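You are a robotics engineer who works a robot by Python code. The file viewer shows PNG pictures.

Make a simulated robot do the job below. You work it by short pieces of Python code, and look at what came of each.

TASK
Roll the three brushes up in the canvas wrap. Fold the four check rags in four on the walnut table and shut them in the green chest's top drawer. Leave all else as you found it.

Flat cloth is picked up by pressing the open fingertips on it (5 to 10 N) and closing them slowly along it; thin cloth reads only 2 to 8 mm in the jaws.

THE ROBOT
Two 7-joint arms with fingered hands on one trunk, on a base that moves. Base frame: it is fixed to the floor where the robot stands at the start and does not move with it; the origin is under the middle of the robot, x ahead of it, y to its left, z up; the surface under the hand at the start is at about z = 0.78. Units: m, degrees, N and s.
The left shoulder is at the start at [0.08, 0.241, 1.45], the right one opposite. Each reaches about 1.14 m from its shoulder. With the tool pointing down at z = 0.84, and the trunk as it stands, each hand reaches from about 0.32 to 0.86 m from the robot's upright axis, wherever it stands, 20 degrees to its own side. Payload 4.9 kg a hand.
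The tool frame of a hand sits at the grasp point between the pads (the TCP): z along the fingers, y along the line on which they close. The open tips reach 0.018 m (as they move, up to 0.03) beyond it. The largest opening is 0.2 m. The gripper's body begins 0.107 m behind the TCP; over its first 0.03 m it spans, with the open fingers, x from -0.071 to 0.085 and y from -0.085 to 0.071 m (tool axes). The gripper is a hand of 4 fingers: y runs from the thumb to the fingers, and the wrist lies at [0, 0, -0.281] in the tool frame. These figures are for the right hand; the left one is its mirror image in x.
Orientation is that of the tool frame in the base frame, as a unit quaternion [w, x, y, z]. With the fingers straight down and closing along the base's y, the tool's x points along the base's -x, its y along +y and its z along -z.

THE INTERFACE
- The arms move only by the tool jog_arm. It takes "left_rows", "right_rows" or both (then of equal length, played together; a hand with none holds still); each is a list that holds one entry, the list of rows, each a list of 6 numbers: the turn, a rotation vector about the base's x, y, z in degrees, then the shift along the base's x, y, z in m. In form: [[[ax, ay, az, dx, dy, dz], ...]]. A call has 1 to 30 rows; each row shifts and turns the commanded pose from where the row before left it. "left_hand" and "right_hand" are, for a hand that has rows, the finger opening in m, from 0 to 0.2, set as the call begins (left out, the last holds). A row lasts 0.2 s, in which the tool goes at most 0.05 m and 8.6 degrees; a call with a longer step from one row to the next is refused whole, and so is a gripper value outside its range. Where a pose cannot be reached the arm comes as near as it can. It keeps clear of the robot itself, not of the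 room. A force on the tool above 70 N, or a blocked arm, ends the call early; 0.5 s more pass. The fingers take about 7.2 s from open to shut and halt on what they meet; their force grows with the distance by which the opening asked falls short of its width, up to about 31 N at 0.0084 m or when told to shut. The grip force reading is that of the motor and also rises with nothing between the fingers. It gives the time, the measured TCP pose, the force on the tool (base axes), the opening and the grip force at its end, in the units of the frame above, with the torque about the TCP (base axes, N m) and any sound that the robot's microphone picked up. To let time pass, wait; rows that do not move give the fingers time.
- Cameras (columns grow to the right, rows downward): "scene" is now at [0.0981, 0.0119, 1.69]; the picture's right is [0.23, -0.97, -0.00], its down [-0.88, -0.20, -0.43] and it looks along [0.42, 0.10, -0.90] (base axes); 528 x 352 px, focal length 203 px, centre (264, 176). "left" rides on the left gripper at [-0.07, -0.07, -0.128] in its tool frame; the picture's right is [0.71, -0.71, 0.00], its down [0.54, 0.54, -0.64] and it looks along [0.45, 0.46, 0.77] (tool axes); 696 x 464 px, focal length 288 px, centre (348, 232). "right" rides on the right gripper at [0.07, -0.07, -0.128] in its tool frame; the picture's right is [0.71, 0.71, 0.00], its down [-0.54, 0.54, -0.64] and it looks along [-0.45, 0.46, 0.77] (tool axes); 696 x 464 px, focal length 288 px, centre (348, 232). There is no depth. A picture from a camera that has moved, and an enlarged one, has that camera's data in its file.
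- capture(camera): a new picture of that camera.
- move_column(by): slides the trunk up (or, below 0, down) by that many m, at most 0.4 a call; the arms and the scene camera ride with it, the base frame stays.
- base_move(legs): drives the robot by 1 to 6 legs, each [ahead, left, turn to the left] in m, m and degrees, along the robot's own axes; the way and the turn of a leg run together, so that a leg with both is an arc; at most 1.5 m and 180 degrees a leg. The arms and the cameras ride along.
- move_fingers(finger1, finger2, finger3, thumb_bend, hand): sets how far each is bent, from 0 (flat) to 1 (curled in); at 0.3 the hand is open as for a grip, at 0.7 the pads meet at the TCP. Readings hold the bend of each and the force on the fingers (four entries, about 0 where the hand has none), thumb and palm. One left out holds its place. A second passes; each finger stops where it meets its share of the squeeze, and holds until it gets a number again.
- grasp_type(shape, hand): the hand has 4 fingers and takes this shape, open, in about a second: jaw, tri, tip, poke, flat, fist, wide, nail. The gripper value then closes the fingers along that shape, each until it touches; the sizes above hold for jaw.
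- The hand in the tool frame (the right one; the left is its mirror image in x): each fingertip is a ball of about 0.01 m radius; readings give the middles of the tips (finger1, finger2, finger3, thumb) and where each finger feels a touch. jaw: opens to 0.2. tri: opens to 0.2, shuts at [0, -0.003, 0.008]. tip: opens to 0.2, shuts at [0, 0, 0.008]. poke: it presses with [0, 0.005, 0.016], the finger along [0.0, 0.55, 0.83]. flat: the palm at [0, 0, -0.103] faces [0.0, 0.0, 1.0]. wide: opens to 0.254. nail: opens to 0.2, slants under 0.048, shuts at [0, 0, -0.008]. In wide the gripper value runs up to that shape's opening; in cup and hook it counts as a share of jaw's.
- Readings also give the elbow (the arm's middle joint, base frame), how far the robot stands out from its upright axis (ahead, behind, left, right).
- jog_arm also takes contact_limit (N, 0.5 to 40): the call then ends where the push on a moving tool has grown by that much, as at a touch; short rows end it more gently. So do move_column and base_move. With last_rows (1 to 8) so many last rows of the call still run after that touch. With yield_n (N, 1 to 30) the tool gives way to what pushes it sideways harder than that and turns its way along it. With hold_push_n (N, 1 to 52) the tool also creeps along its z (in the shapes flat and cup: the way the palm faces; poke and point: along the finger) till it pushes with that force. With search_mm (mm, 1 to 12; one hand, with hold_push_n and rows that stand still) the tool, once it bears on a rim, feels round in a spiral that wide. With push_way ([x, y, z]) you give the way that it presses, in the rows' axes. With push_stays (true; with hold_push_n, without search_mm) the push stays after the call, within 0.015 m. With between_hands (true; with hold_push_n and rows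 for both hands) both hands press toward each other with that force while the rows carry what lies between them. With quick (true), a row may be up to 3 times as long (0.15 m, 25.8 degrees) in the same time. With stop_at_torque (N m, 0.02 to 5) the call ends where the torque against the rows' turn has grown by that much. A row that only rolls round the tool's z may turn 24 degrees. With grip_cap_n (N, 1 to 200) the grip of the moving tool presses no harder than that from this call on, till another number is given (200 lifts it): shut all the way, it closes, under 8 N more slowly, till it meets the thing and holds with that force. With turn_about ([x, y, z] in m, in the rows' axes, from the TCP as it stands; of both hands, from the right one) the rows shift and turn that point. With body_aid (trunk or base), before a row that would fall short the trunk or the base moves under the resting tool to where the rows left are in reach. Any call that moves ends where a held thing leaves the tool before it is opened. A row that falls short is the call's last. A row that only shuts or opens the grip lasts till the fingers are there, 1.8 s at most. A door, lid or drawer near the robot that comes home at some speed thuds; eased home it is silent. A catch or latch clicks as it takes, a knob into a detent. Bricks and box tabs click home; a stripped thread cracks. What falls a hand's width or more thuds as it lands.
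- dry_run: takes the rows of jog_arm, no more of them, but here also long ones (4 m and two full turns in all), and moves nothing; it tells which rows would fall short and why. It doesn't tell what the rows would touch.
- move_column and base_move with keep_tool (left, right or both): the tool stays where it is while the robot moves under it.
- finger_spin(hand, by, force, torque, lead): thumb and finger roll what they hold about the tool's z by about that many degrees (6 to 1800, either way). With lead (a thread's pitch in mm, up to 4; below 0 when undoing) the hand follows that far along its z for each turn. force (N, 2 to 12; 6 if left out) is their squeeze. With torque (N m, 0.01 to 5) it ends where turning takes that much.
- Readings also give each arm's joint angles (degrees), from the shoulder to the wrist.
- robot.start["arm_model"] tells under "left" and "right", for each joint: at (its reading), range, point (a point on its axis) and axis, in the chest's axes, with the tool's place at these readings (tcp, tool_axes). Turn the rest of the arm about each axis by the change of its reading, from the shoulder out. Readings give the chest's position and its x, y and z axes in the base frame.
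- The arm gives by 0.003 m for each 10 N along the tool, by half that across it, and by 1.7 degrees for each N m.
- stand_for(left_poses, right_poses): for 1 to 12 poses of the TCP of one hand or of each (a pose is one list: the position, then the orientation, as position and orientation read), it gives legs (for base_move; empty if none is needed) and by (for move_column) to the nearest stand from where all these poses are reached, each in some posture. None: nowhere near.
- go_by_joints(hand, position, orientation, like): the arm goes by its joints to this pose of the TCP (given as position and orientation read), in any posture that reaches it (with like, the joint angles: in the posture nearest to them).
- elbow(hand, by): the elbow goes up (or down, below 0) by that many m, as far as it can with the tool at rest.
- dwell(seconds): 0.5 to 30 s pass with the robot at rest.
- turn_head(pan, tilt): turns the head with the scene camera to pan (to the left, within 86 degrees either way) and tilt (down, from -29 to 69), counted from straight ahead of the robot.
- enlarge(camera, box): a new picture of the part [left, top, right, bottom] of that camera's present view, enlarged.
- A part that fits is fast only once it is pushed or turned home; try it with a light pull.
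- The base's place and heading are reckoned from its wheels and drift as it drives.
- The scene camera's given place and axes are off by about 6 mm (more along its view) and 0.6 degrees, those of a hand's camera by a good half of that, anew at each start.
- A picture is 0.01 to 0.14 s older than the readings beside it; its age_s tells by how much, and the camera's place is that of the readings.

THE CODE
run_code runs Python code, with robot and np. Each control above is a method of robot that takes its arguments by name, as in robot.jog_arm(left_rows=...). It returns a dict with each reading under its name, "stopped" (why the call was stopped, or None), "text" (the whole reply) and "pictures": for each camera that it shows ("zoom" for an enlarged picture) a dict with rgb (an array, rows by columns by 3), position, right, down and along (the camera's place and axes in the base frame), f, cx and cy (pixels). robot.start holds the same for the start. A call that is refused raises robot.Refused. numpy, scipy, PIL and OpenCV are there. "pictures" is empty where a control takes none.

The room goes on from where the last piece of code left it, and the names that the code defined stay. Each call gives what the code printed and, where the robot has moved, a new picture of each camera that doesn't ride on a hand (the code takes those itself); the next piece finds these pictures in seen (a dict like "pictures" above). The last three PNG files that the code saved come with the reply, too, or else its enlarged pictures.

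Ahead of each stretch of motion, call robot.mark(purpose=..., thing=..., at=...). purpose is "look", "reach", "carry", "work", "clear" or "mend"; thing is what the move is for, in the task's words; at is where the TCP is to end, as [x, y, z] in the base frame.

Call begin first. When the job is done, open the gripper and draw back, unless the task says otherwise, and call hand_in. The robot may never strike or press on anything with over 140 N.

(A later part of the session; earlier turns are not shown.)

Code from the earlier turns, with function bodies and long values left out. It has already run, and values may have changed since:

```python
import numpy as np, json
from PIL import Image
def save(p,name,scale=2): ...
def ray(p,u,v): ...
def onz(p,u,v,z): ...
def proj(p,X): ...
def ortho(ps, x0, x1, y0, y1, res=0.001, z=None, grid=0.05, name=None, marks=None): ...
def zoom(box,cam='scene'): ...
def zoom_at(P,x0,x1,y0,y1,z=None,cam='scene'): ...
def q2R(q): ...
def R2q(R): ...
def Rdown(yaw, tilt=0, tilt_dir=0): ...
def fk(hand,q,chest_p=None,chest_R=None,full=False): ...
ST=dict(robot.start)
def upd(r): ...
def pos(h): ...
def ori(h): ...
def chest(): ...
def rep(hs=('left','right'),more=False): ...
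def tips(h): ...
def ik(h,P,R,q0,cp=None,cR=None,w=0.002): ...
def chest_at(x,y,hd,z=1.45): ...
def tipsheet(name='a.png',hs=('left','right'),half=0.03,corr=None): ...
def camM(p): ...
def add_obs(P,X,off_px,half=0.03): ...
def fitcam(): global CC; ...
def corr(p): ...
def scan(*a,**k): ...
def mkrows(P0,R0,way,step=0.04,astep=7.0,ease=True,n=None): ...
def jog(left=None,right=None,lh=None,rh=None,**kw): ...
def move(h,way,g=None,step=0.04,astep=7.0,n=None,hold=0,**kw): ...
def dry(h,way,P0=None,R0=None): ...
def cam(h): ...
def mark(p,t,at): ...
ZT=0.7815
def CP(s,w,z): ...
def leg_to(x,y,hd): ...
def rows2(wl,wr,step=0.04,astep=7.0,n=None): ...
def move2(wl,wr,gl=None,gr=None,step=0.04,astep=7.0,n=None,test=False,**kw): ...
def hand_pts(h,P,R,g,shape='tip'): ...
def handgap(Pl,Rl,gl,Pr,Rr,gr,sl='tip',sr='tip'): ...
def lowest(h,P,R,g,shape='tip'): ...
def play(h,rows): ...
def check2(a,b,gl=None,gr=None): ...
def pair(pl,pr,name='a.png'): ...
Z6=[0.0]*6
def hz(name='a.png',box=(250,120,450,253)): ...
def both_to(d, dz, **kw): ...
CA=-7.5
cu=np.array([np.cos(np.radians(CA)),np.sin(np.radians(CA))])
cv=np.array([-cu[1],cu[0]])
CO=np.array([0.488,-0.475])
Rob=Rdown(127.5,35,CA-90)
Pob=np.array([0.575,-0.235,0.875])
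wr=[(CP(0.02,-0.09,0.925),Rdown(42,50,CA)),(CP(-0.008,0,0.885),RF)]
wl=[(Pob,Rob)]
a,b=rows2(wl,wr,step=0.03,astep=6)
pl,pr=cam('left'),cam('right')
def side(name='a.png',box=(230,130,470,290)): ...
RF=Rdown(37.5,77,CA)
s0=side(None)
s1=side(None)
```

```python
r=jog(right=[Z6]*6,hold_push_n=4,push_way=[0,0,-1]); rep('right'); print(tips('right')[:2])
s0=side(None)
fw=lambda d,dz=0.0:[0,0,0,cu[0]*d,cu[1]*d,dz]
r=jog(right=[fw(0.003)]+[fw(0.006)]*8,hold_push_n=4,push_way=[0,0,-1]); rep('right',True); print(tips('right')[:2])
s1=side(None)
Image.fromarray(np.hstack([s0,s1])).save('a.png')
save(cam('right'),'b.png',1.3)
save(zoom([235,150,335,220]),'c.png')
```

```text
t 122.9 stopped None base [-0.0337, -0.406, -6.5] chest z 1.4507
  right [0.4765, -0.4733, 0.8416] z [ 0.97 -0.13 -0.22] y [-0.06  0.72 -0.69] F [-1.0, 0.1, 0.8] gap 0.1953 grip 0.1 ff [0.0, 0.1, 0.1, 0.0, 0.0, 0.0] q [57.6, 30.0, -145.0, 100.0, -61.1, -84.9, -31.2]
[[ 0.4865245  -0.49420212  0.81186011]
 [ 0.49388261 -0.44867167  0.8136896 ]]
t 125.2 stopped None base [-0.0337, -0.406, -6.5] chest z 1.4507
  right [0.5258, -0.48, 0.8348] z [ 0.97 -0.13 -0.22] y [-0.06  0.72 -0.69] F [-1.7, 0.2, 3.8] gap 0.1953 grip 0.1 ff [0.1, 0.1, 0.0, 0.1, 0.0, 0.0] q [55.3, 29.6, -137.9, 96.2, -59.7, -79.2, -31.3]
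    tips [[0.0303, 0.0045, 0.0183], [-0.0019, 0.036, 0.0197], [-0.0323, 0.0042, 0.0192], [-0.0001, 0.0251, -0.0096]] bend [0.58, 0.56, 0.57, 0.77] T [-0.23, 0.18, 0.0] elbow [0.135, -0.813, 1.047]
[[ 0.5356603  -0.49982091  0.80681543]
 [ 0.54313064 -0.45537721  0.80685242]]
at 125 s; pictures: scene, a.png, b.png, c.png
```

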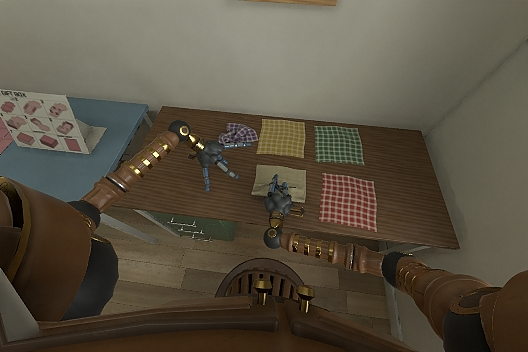

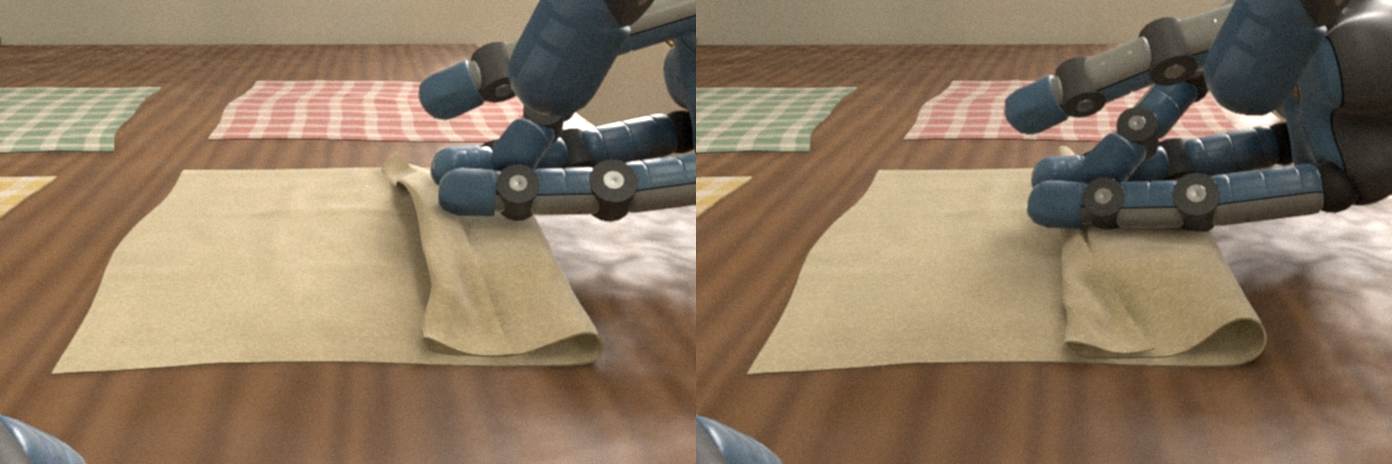

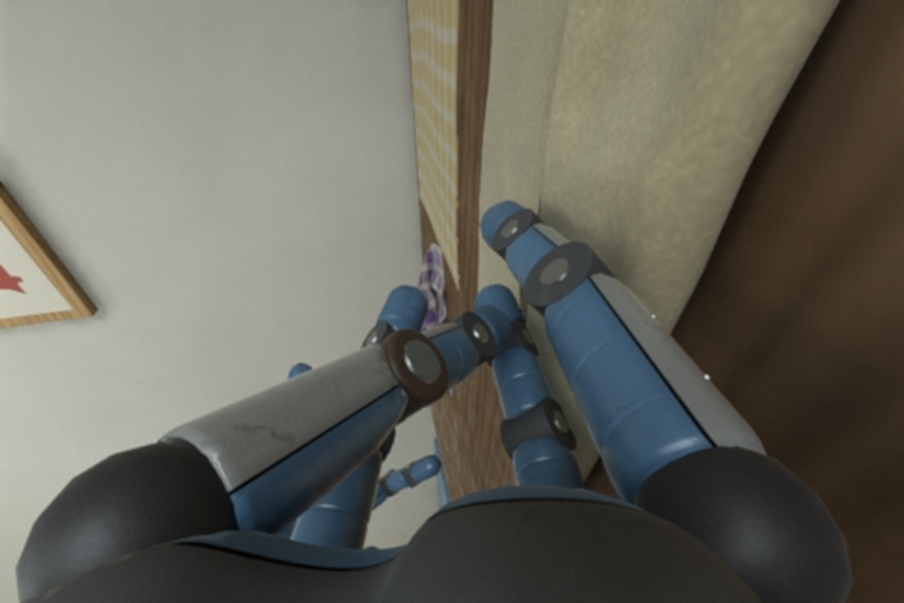

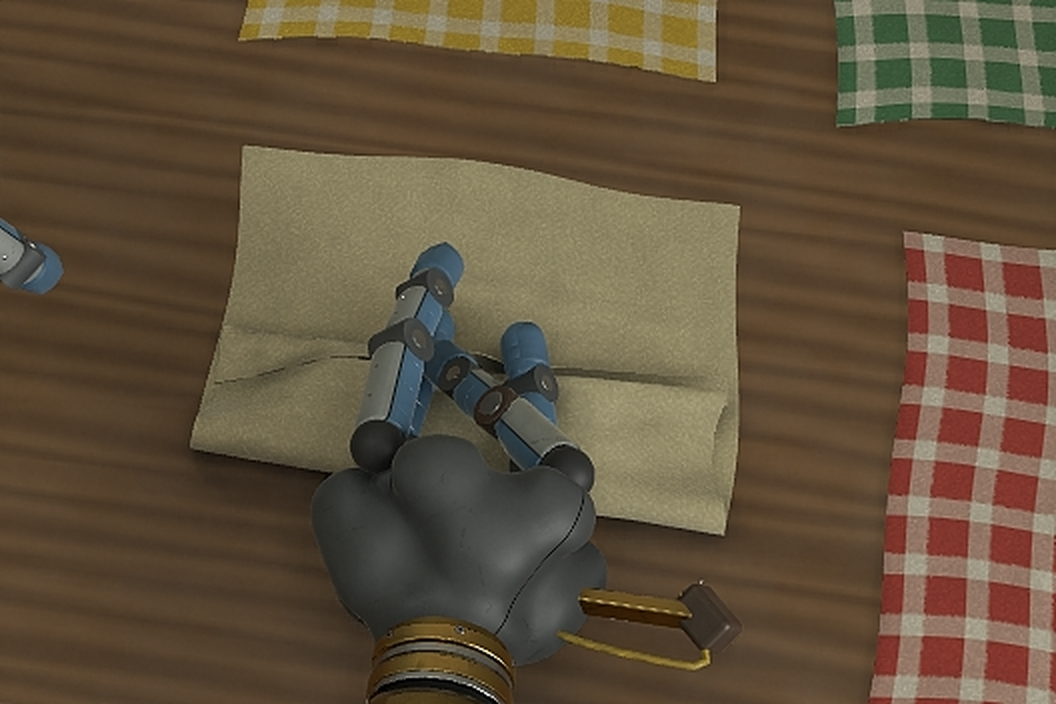

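```python
s0=side(None,(130,130,430,330))
r=jog(right=[fw(0.004)]+[fw(0.007)]*7,hold_push_n=4,push_way=[0,0,-1]); rep('right',True); print(tips('right')[:2])
s1=side(None)
Image.fromarray(np.hstack([s0,s1])).save('a.png')
save(cam('right'),'b.png',1.3)
save(zoom([235,140,335,210]),'c.png')
```

```text
t 127.3 stopped None base [-0.0337, -0.406, -6.5] chest z 1.4507
  right [0.5791, -0.4869, 0.8364] z [ 0.97 -0.12 -0.23] y [-0.07  0.72 -0.69] F [-3.0, -2.2, 6.5] gap 0.0 grip 0.0 ff [0.8, 0.0, 0.0, 0.0, 0.0, 0.0] q [52.2, 29.6, -129.8, 93.1, -57.7, -73.2, -32.2]
    tips [[0.0333, 0.0055, 0.0193], [-0.0011, 0.0354, 0.0198], [-0.0323, 0.0042, 0.0192], [0.0005, 0.0287, -0.0101]] bend [0.57, 0.56, 0.57, 0.76] T [-0.08, 0.46, 0.5] elbow [0.149, -0.807, 1.049]
[[ 0.58906165 -0.50797859  0.80528588]
 [ 0.59610295 -0.4630473   0.80832228]]
at 127 s; pictures: scene, a.png, b.png, c.png
```

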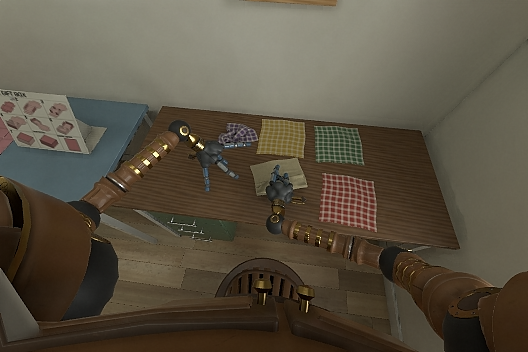

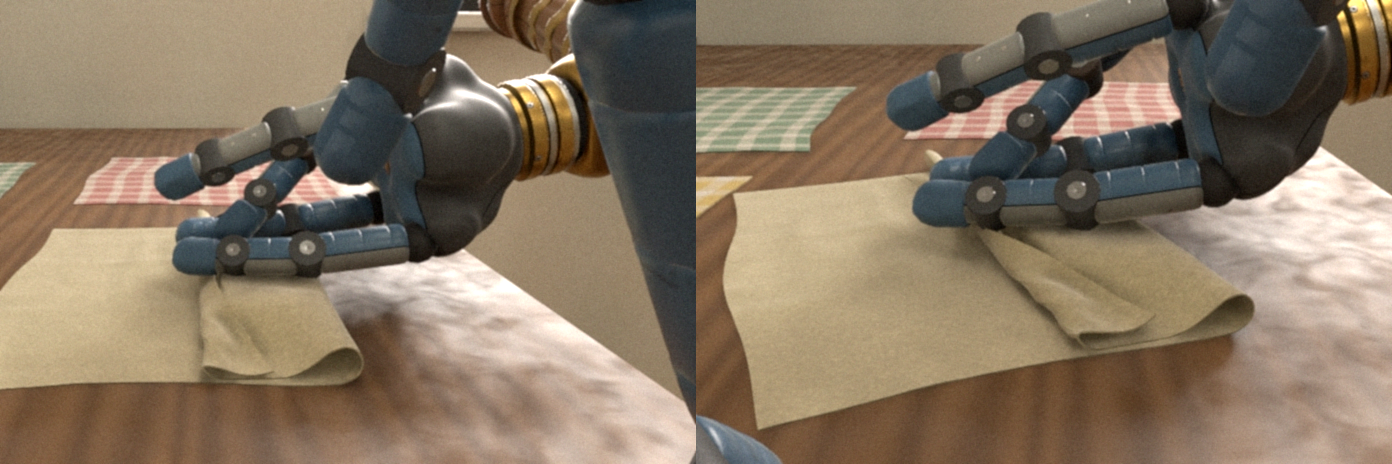

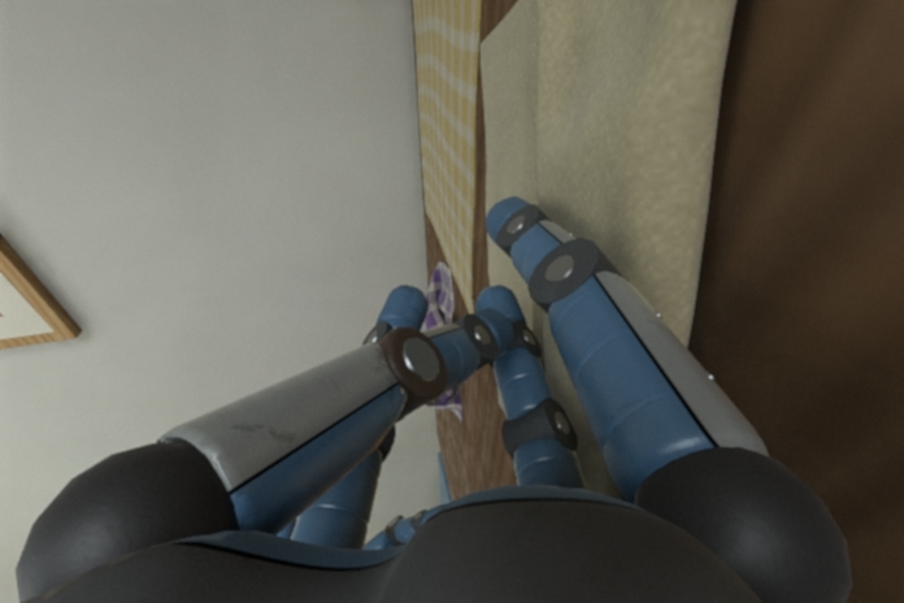

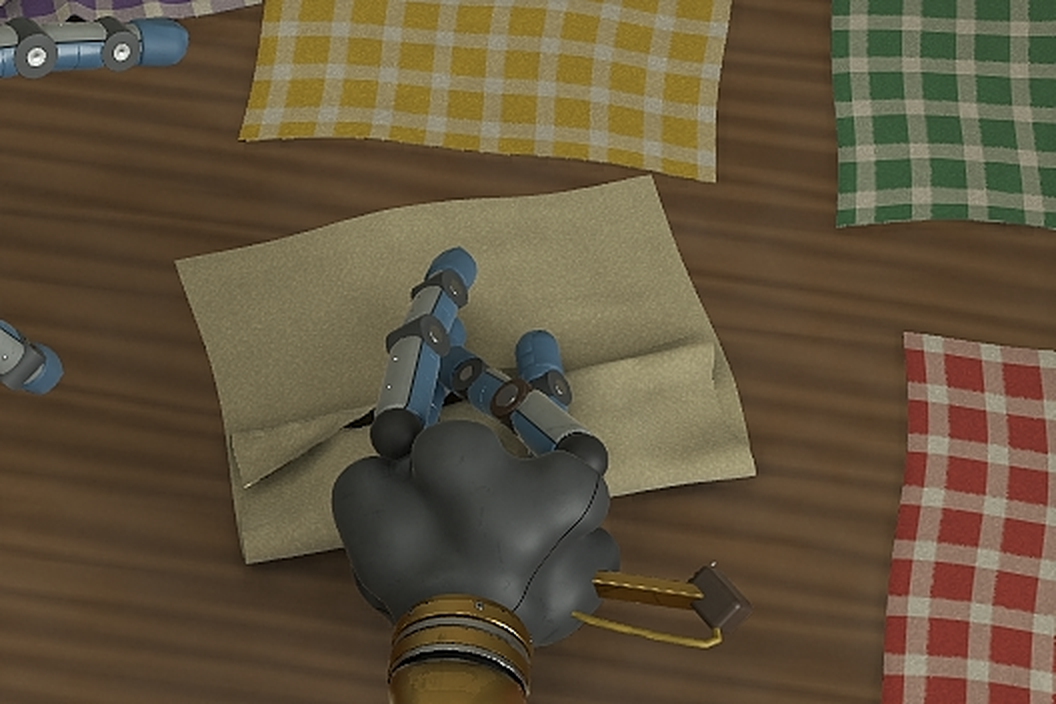

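```python
mark('mend','canvas wrap',[0.50,-0.60,0.93])
P0=pos('right')
move('right',[(P0+[0,0,0.03],RF),(np.array([0.53,-0.66,0.94]),Rdown(45,35,CA))],step=0.035); rep('right')
s1=side('a.png',(230,110,470,290))
ps=scan(0.4,0.76,-0.66,-0.26,0.4)
_=ortho(ps,0.4,0.76,-0.66,-0.26,res=0.0004,z=ZT+0.012,name='b.png',grid=0.02)
save(cam('right'),'c.png',1.3)
```

```text
t 129.7 stopped None base [-0.0337, -0.4059, -6.5] chest z 1.4508
  right [0.5299, -0.6608, 0.9391] z [ 0.57 -0.08 -0.82] y [-0.57  0.69 -0.45] F [0.2, 1.2, 0.4] gap 0.0 grip 0.1 ff [0.1, 0.1, 0.0, 0.0, 0.0, 0.0] q [67.4, 57.2, -119.3, 128.8, 13.7, -80.1, -69.0]
at 130 s; pictures: scene, a.png, b.png, c.png
```

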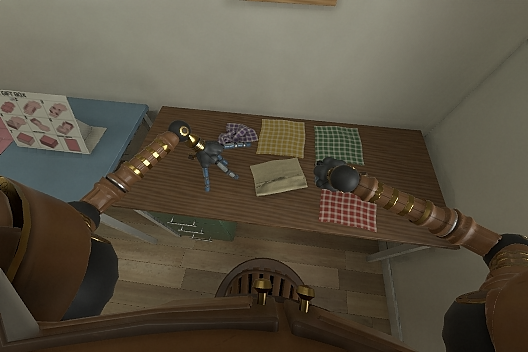

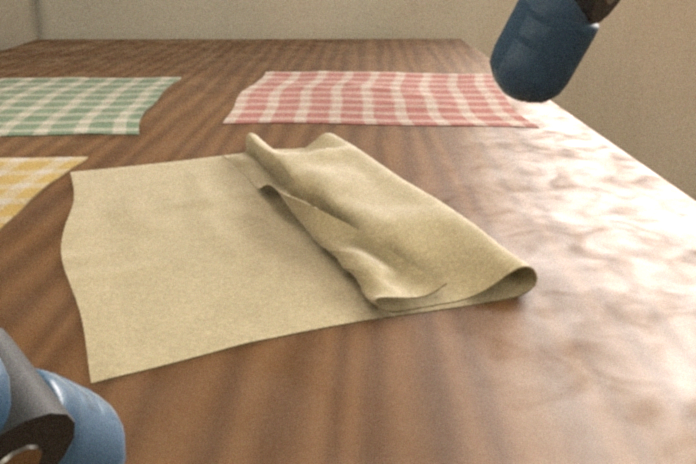

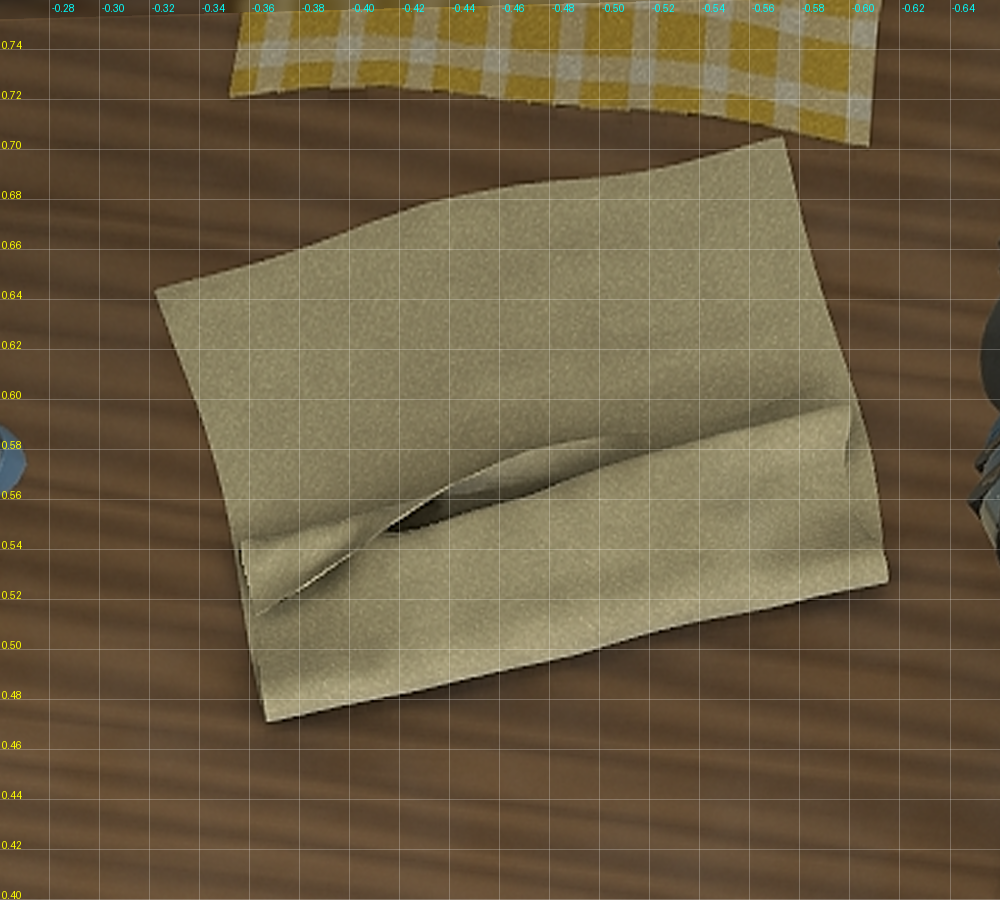

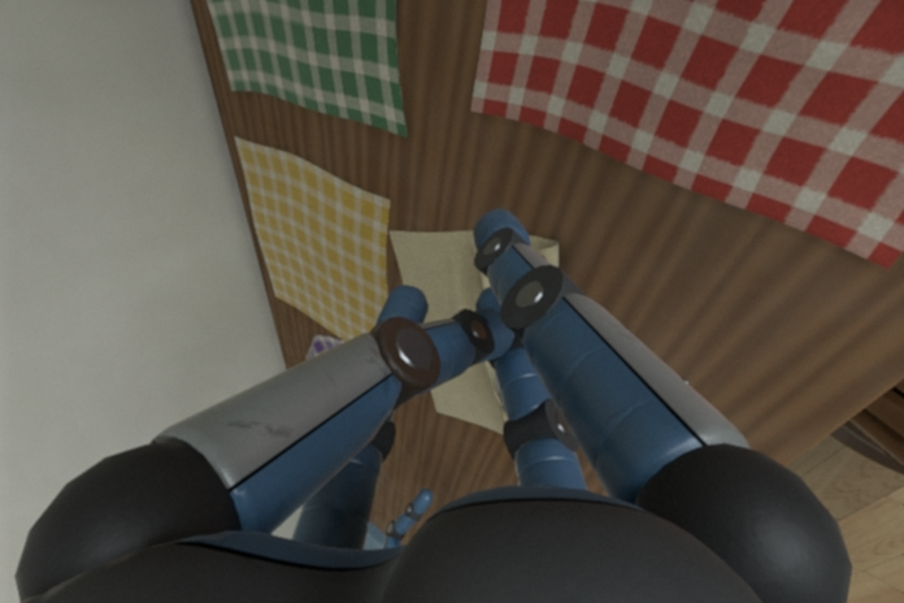

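```python
def enh(a,lo=1,hi=99.5):
    a=a.astype(float); l,h=np.percentile(a,lo),np.percentile(a,hi); return np.clip((a-l)/(h-l)*255,0,255).astype(np.uint8)
P=robot.capture(camera='scene')['pictures']['scene']
z1=corr(zoom_at(P,0.48,0.66,-0.63,-0.47)); z2=corr(zoom_at(P,0.45,0.63,-0.49,-0.33))
o=ortho([ps[0],ps[1],z1,z2],0.45,0.66,-0.63,-0.34,res=0.00025,z=ZT+0.004,grid=0)
Image.fromarray(enh(o)).save('a.png')
z=zoom([270,175,410,265],'left'); Image.fromarray(enh(z['rgb'][::-1,::-1])).resize((1044,696),Image.LANCZOS).save('b.png')
```

```text
at 130 s; pictures: a.png, b.png
```

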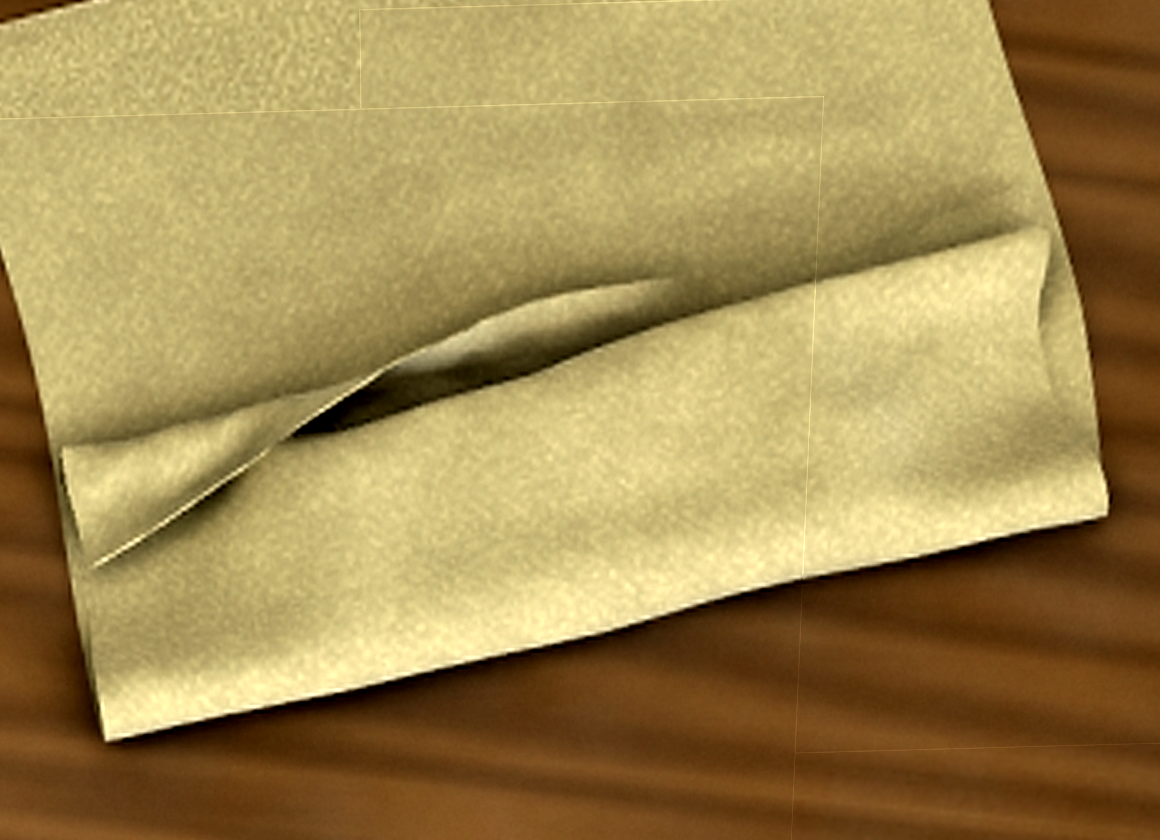

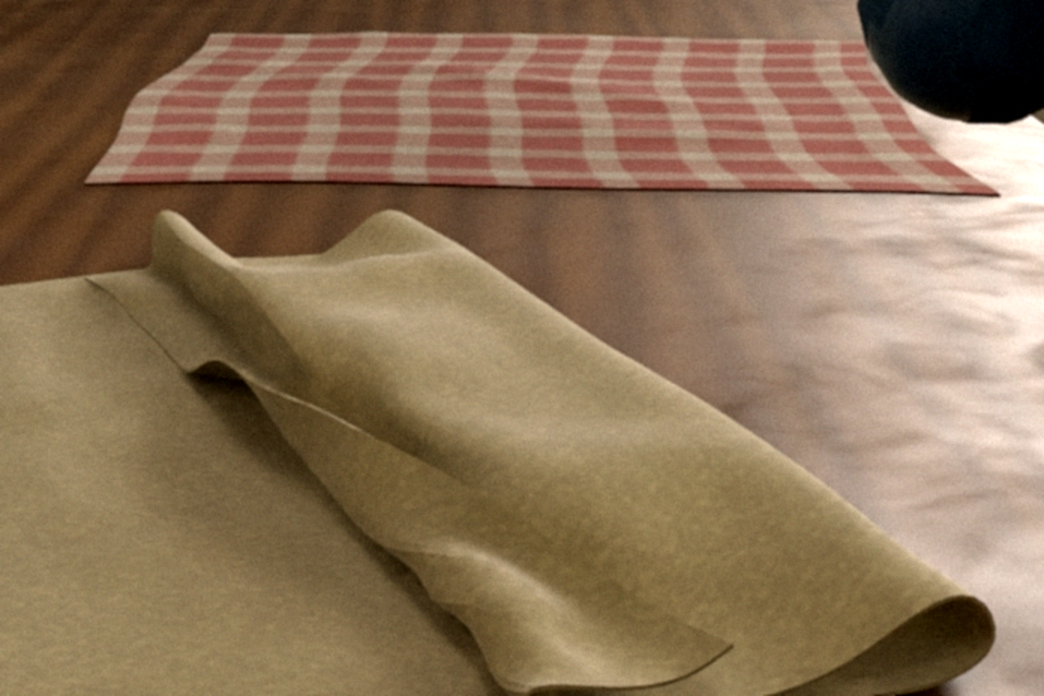

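```python
def setframe(o,a):
    global CO,CA,cu,cv
    CO=np.array(o,float); CA=a; cu=np.array([np.cos(np.radians(a)),np.sin(np.radians(a))]); cv=np.array([-cu[1],cu[0]])
def finger_pts(rt,zt=0.008):
    b=np.array([0.058,-0.11]); t=np.array([rt,zt]); L=np.linalg.norm(t-b)
    ph=np.linspace(0,1.3,131); ch=0.068+0.04*np.exp(1j*ph)+0.0238*np.exp(2j*ph); i=np.argmin(abs(abs(ch)-L))
    a0=np.arctan2(t[0]-b[0],t[1]-b[1])+np.angle(ch[i]); k=b+0.068*np.array([np.sin(a0),np.cos(a0)]); d=k+0.04*np.array([np.sin(a0-ph[i]),np.cos(a0-ph[i])])
    return b,k,d,t
def hand_pts(h,P,R,g,shape='tip'):
    pts=[]; sx=1 if h=='right' else -1
    def seg(a,b,r,n=6): 
        for u in np.linspace(0,1,n): pts.append(np.append(np.array(a)*(1-u)+np.array(b)*u,r))
    for k,d in enumerate(([1,0],[0,1],[-1,0],[0,-1])):
        d=np.array(d,float); f=lambda p:[d[0]*p[0],d[1]*p[0],p[1]]
        if shape=='tip' and k in(0,2): J=finger_pts(0.146,-0.013) if g>0.003 else finger_pts(0.115,0.006)
        elif shape=='flat': J=finger_pts(0.033,0.0195)
        else: J=finger_pts(g/2+0.01)
        seg(f(J[0]),f(J[1]),0.012); seg(f(J[1]),f(J[2]),0.0115,4); seg(f(J[2]),f(J[3]),0.01,3)
    for a in np.arange(8)*np.pi/4: pts.append(np.array([0.045*np.cos(a),0.045*np.sin(a),-0.133,0.027]))
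    seg([0,0,-0.14],[0,0,-0.281],0.05,5); pts.append(np.array([sx*0.07,-0.07,-0.128,0.02])); pts.append(np.array([sx*0.05,-0.05,-0.15,0.015]))
    pts=np.array(pts); pts[:,:3]=R.apply(pts[:,:3])+P; return pts
setframe([0.499,-0.489],12.7)
mark('mend','canvas wrap',[0.49,-0.475,0.804])
upd(robot.grasp_type(shape='tip',hand='right'))
Rk=Rdown(12.7)
way=[(CP(0.085,-0.04,0.87),Rk),(CP(0.097,0,0.84),Rk),(CP(0.097,0,0.8035),Rk)]
a=mkrows(pos('right'),ori('right'),way,n=24); print(check2([],a,None,0.08).min())
jog(right=a,rh=0.08); rep('right'); print(tips('right'))
s0=side(None,(230,110,470,290))
move('right',[(CP(0.05,0,0.8035),Rk)],step=0.008); rep('right')
s1=side(None,(230,110,470,290))
Image.fromarray(np.hstack([s0,s1])).save('a.png')
ps=scan(0.4,0.76,-0.66,-0.26,0.4)
_=ortho(ps,0.4,0.76,-0.66,-0.26,res=0.0004,z=ZT+0.012,name='b.png',grid=0.02)
```

```text
0.078
t 135.8 stopped None base [-0.0337, -0.406, -6.5] chest z 1.4508
  right [0.5937, -0.4666, 0.8033] z [ 0.   -0.01 -1.  ] y [-0.23  0.97 -0.01] F [-1.3, -2.5, -0.3] gap 0.0809 grip 0.1 ff [0.1, 0.0, 0.1, 0.0, 0.0, 0.0] q [22.4, 41.4, -81.7, 82.4, 40.3, -89.7, -53.2]
[[ 0.45187204 -0.49971825  0.81622175]
 [ 0.58215921 -0.41820746  0.7951795 ]
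 [ 0.73044977 -0.43534696  0.8112654 ]
 [ 0.60462403 -0.51564824  0.79602084]]
t 137.8 stopped None base [-0.0337, -0.406, -6.5] chest z 1.4508
  right [0.5478, -0.4774, 0.8034] z [ 0.01  0.   -1.  ] y [-0.22  0.98  0.  ] F [2.1, 0.2, -1.3] gap 0.0809 grip 0.0 ff [0.0, 0.0, 0.1, 0.0, 0.0, 0.1] q [30.2, 37.3, -86.2, 91.1, 37.0, -92.7, -51.6]
at 138 s; pictures: scene, a.png, b.png
```

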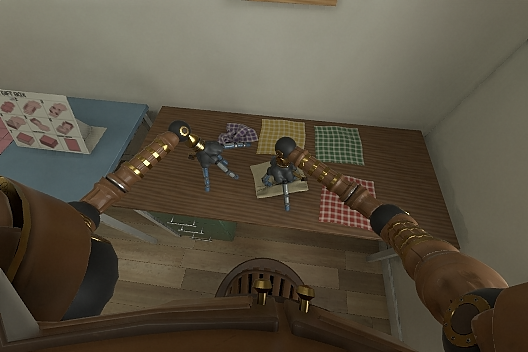

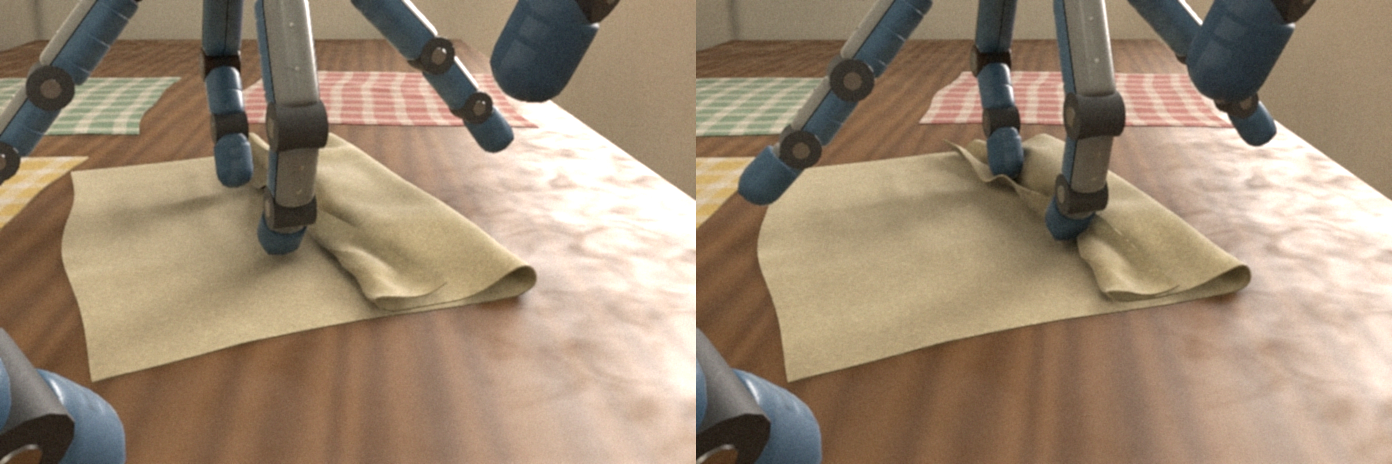

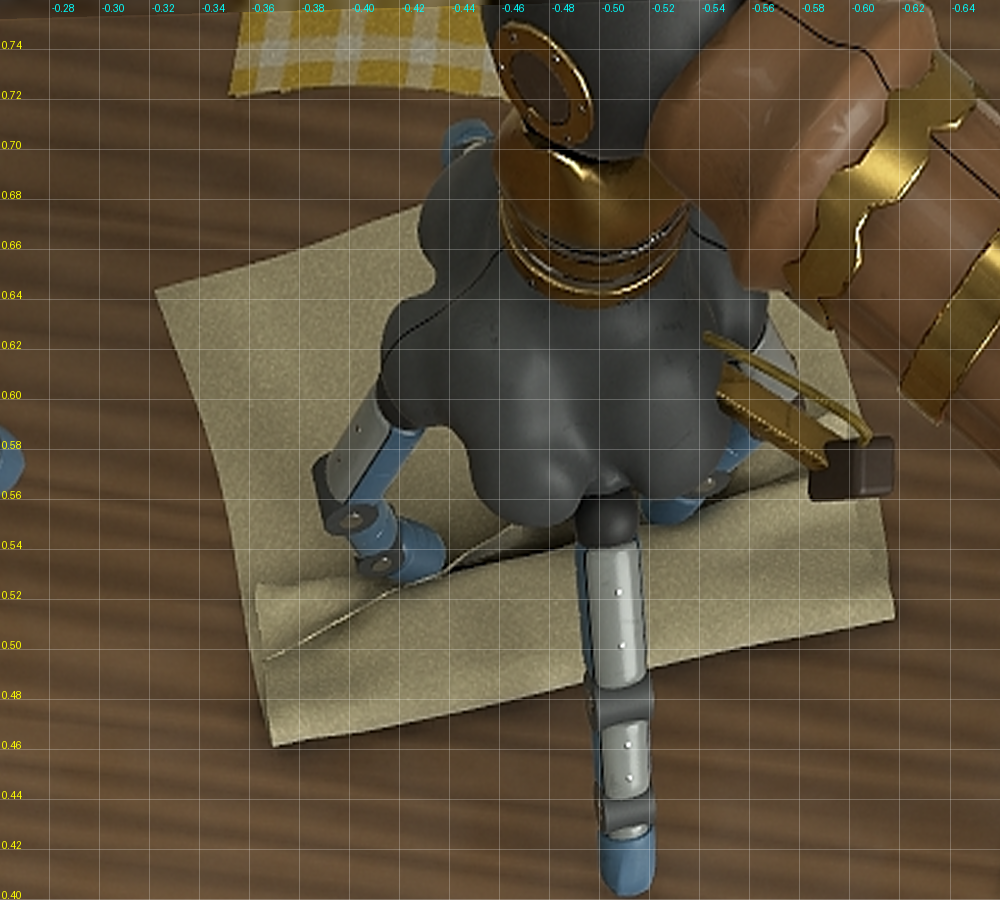

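```python
move('right',[(np.array([0.533,-0.479,0.8035]),Rdown(9))],step=0.006); 
s0=side(None,(210,110,450,290))
move('right',[(np.array([0.485,-0.474,0.8035]),Rdown(-6))],step=0.008,astep=2.5); rep('right')
s1=side(None,(210,110,450,290))
Image.fromarray(np.hstack([s0,s1])).save('a.png')
ps=scan(0.36,0.72,-0.66,-0.26,0.4)
_=ortho(ps,0.36,0.72,-0.66,-0.26,res=0.0004,z=ZT+0.012,name='b.png',grid=0.02)
```

```text
t 141.0 stopped None base [-0.0337, -0.406, -6.5] chest z 1.4509
  right [0.4855, -0.4744, 0.8036] z [ 0.  0. -1.] y [0.11 0.99 0.  ] F [1.4, -1.3, -0.8] gap 0.0809 grip 0.1 ff [0.0, 0.0, 0.0, 0.0, 0.0, 0.1] q [39.0, 29.1, -90.7, 100.3, 29.1, -98.3, -33.8]
at 141 s; pictures: scene, a.png, b.png
```

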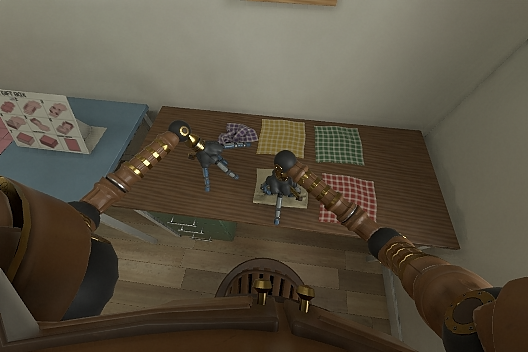

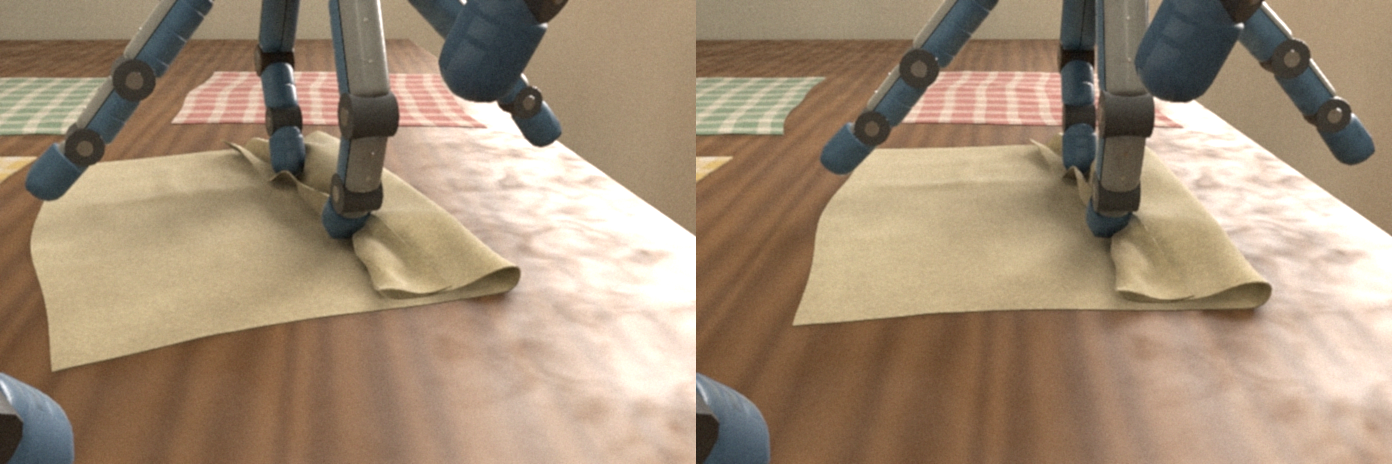

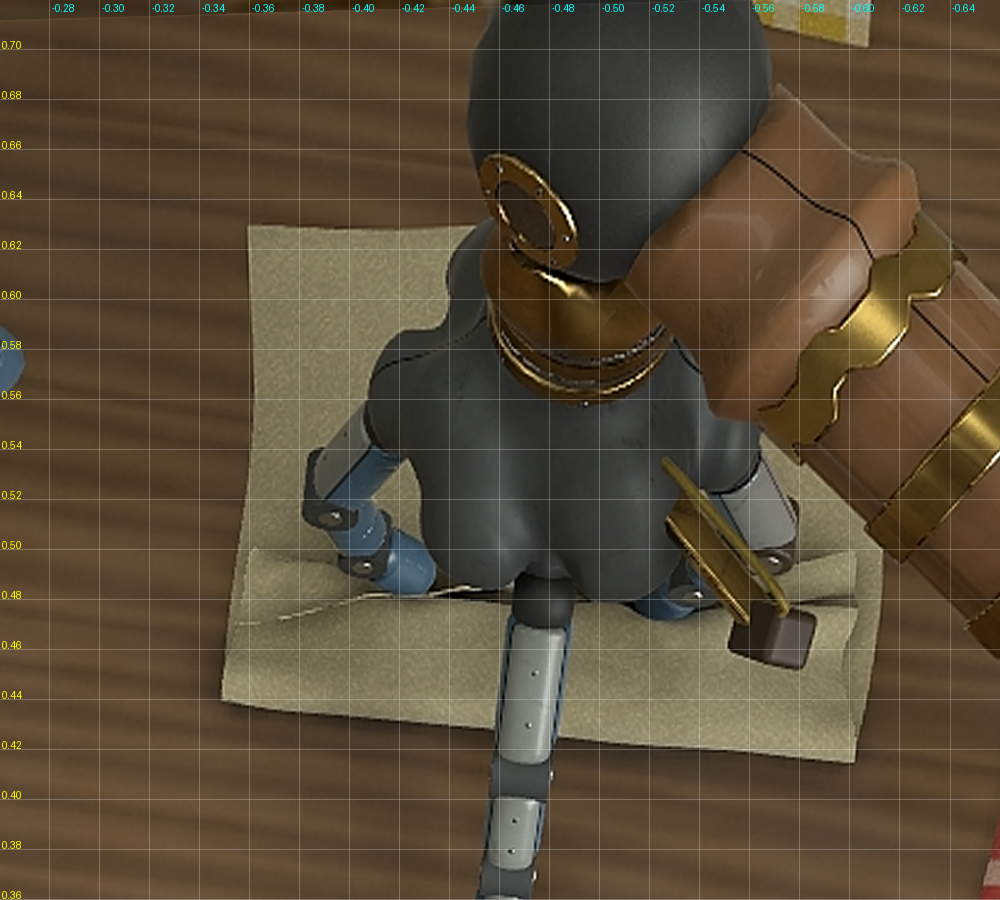

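```python
setframe([0.4275,-0.4755],-5.7)
R2=Rdown(68)
PL=CP(0.008,0.107,0.83); PR=CP(0.008,-0.104,0.83)
mark('reach','canvas wrap',PL)
P0=pos('right')
wr=[(P0+[0.008,0,0.03],Rdown(-6)),(PR+[0.03,-0.03,0.025],Rdown(55)),(PR,R2)]
wl=[(np.array([0.5,-0.25,0.87]),Rdown(80,10,-97)),(PL+[0,0.05,0.015],R2),(PL,R2)]
a,b=rows2(wl,wr,n=20); print(check2(a,b,0.03,0.03)); print(min(lowest('left',P,R,0.12) for P,R in play('left',a)))
jog(left=a,right=b,lh=0.03,rh=0.03); rep()
pl,pr=cam('left'),cam('right'); pair(pl,pr,'a.png')
o1=ortho(pl,0.39,0.54,-0.45,-0.3,res=0.0003,z=ZT+0.012,name='b.png',marks=tips('left')[[1,3]].tolist(),grid=0.02)
o2=ortho(pr,0.37,0.52,-0.65,-0.5,res=0.0003,z=ZT+0.012,name='c.png',marks=tips('right')[[1,3]].tolist(),grid=0.02)
```

```text
[0.11  0.109 0.121 0.115 0.11  0.106 0.103 0.102 0.101 0.102 0.104 0.108
 0.112 0.11  0.11  0.114 0.098 0.07  0.047 0.036]
0.8119999999999999
t 146.1 stopped None base [-0.0337, -0.406, -6.5] chest z 1.4506
  left [0.4464, -0.3705, 0.8304] z [-0. -0. -1.] y [-0.93  0.38  0.  ] F [-0.8, -1.5, 2.3] gap 0.0304 grip 0.0 ff [0.0, 0.0, 0.0, 0.1, 0.0, 0.1] q [49.3, 53.0, -115.1, 114.1, 46.5, -86.1, -121.0]
  right [0.4246, -0.58, 0.8295] z [-0.  0. -1.] y [-0.93  0.38  0.  ] F [0.0, -0.3, 0.1] gap 0.0304 grip 0.0 ff [0.0, 0.0, 0.0, 0.0, 0.0, 0.0] q [56.0, 50.2, -115.2, 115.3, 44.0, -88.5, -95.3]
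at 146 s; pictures: scene, a.png, b.png, c.png
```

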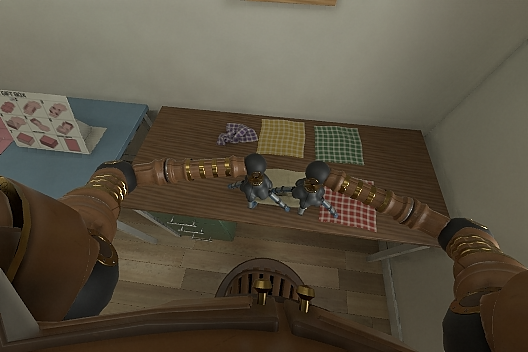

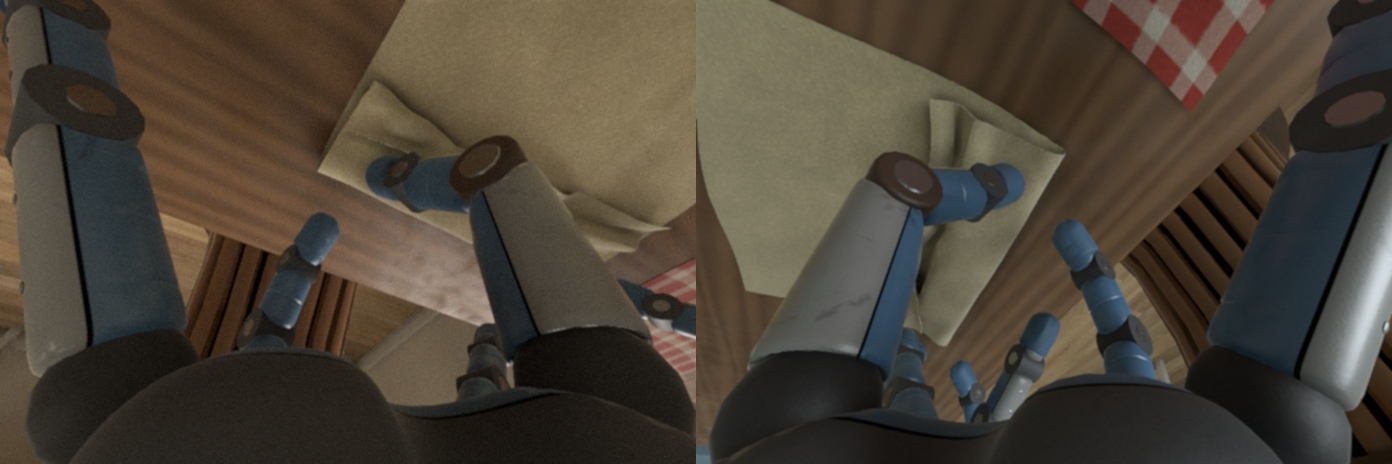

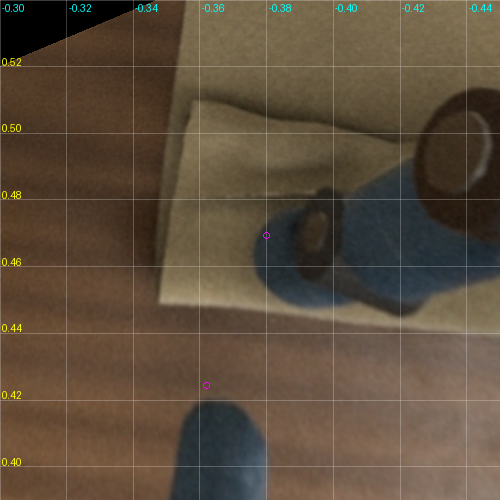

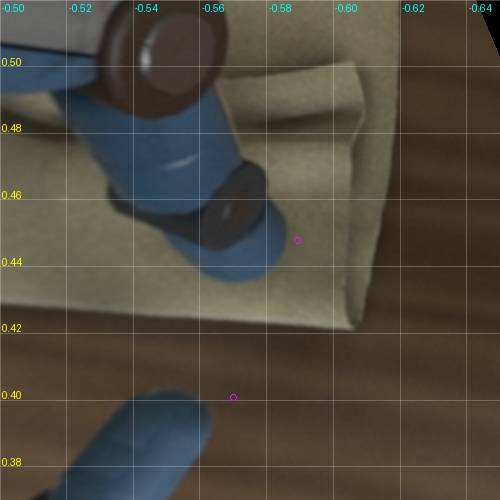

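```python
mark('work','canvas wrap',CP(0.135,0,0.82))
move2([(np.array([0.4505,-0.368,0.804]),R2)],[(np.array([0.4295,-0.579,0.804]),R2)],n=5); rep()
r=jog(left=[Z6]*3,right=[Z6]*3,hold_push_n=5); rep()
r=jog(left=[Z6]*7,right=[Z6]*7,lh=0.0,rh=0.0,hold_push_n=5,grip_cap_n=12); rep(more=True)
hz('a.png',box=(220,100,490,280))
pl,pr=cam('left'),cam('right'); pair(pl,pr,'b.png')
save(zoom([230,160,330,230]),'c.png')
```

```text
t 147.7 stopped None base [-0.0337, -0.406, -6.5] chest z 1.4506
  left [0.4503, -0.368, 0.8042] z [ 0.  0. -1.] y [-0.93  0.37 -0.  ] F [-0.5, -2.4, 2.5] gap 0.0304 grip 0.1 ff [0.1, 0.1, 0.0, 0.1, 0.1, 0.1] q [49.1, 52.0, -116.7, 111.0, 44.8, -83.9, -121.3]
  right [0.4296, -0.5793, 0.8045] z [-0.   -0.01 -1.  ] y [-0.93  0.37  0.  ] F [0.3, 0.5, 1.7] gap 0.0304 grip 0.1 ff [0.0, 0.1, 0.1, 0.0, 0.0, 0.0] q [55.0, 49.4, -116.1, 111.7, 42.8, -86.3, -96.2]
t 148.7 stopped None base [-0.0337, -0.406, -6.5] chest z 1.4506
  left [0.4501, -0.3676, 0.8025] z [ 0.  0. -1.] y [-0.93  0.37 -0.  ] F [-0.2, -2.4, 2.8] gap 0.0304 grip 0.1 ff [0.1, 0.0, 0.0, 0.1, 0.0, 0.0] q [49.1, 52.0, -116.8, 110.9, 44.7, -83.7, -121.3]
  right [0.4295, -0.579, 0.8029] z [-0.   -0.01 -1.  ] y [-0.93  0.37  0.  ] F [0.0, 0.9, 2.6] gap 0.0304 grip 0.2 ff [0.0, 0.0, 0.0, 0.1, 0.0, 0.1] q [54.9, 49.3, -116.2, 111.5, 42.7, -86.2, -96.1]
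t 152.0 stopped None base [-0.0337, -0.406, -6.5] chest z 1.4506
  left [0.45, -0.3678, 0.803] z [ 0.  0. -1.] y [-0.93  0.37 -0.  ] F [-0.2, -2.7, 5.3] gap 0.0 grip 11.5 ff [0.1, 0.0, 0.0, 0.0, 0.1, 0.0] q [49.1, 52.0, -116.8, 110.9, 44.7, -83.7, -121.3]
    tips [[-0.1184, -0.0001, 0.0049], [0.0, 0.0059, 0.0109], [0.1167, -0.0007, 0.0073], [0.0, -0.0071, 0.0118]] bend [0.23, 0.67, 0.26, 0.7] T [0.37, -0.17, 0.21] elbow [0.348, 0.028, 1.161]
  right [0.4302, -0.5783, 0.8031] z [ 0.  0. -1.] y [-0.93  0.38 -0.  ] F [1.6, 1.0, 4.4] gap 0.0 grip 11.6 ff [0.0, 0.0, 0.2, 0.0, 0.1, 0.0] q [55.2, 49.2, -116.2, 111.6, 42.7, -85.7, -96.2]
    tips [[0.1161, 0.0001, 0.0062], [0.0004, 0.0067, 0.0119], [-0.1244, -0.0004, 0.0013], [-0.0002, -0.0106, 0.0106]] bend [0.26, 0.68, 0.2, 0.7] T [0.14, -0.07, 0.07] elbow [0.206, -0.925, 1.145]
at 152 s; pictures: scene, a.png, b.png, c.png
```

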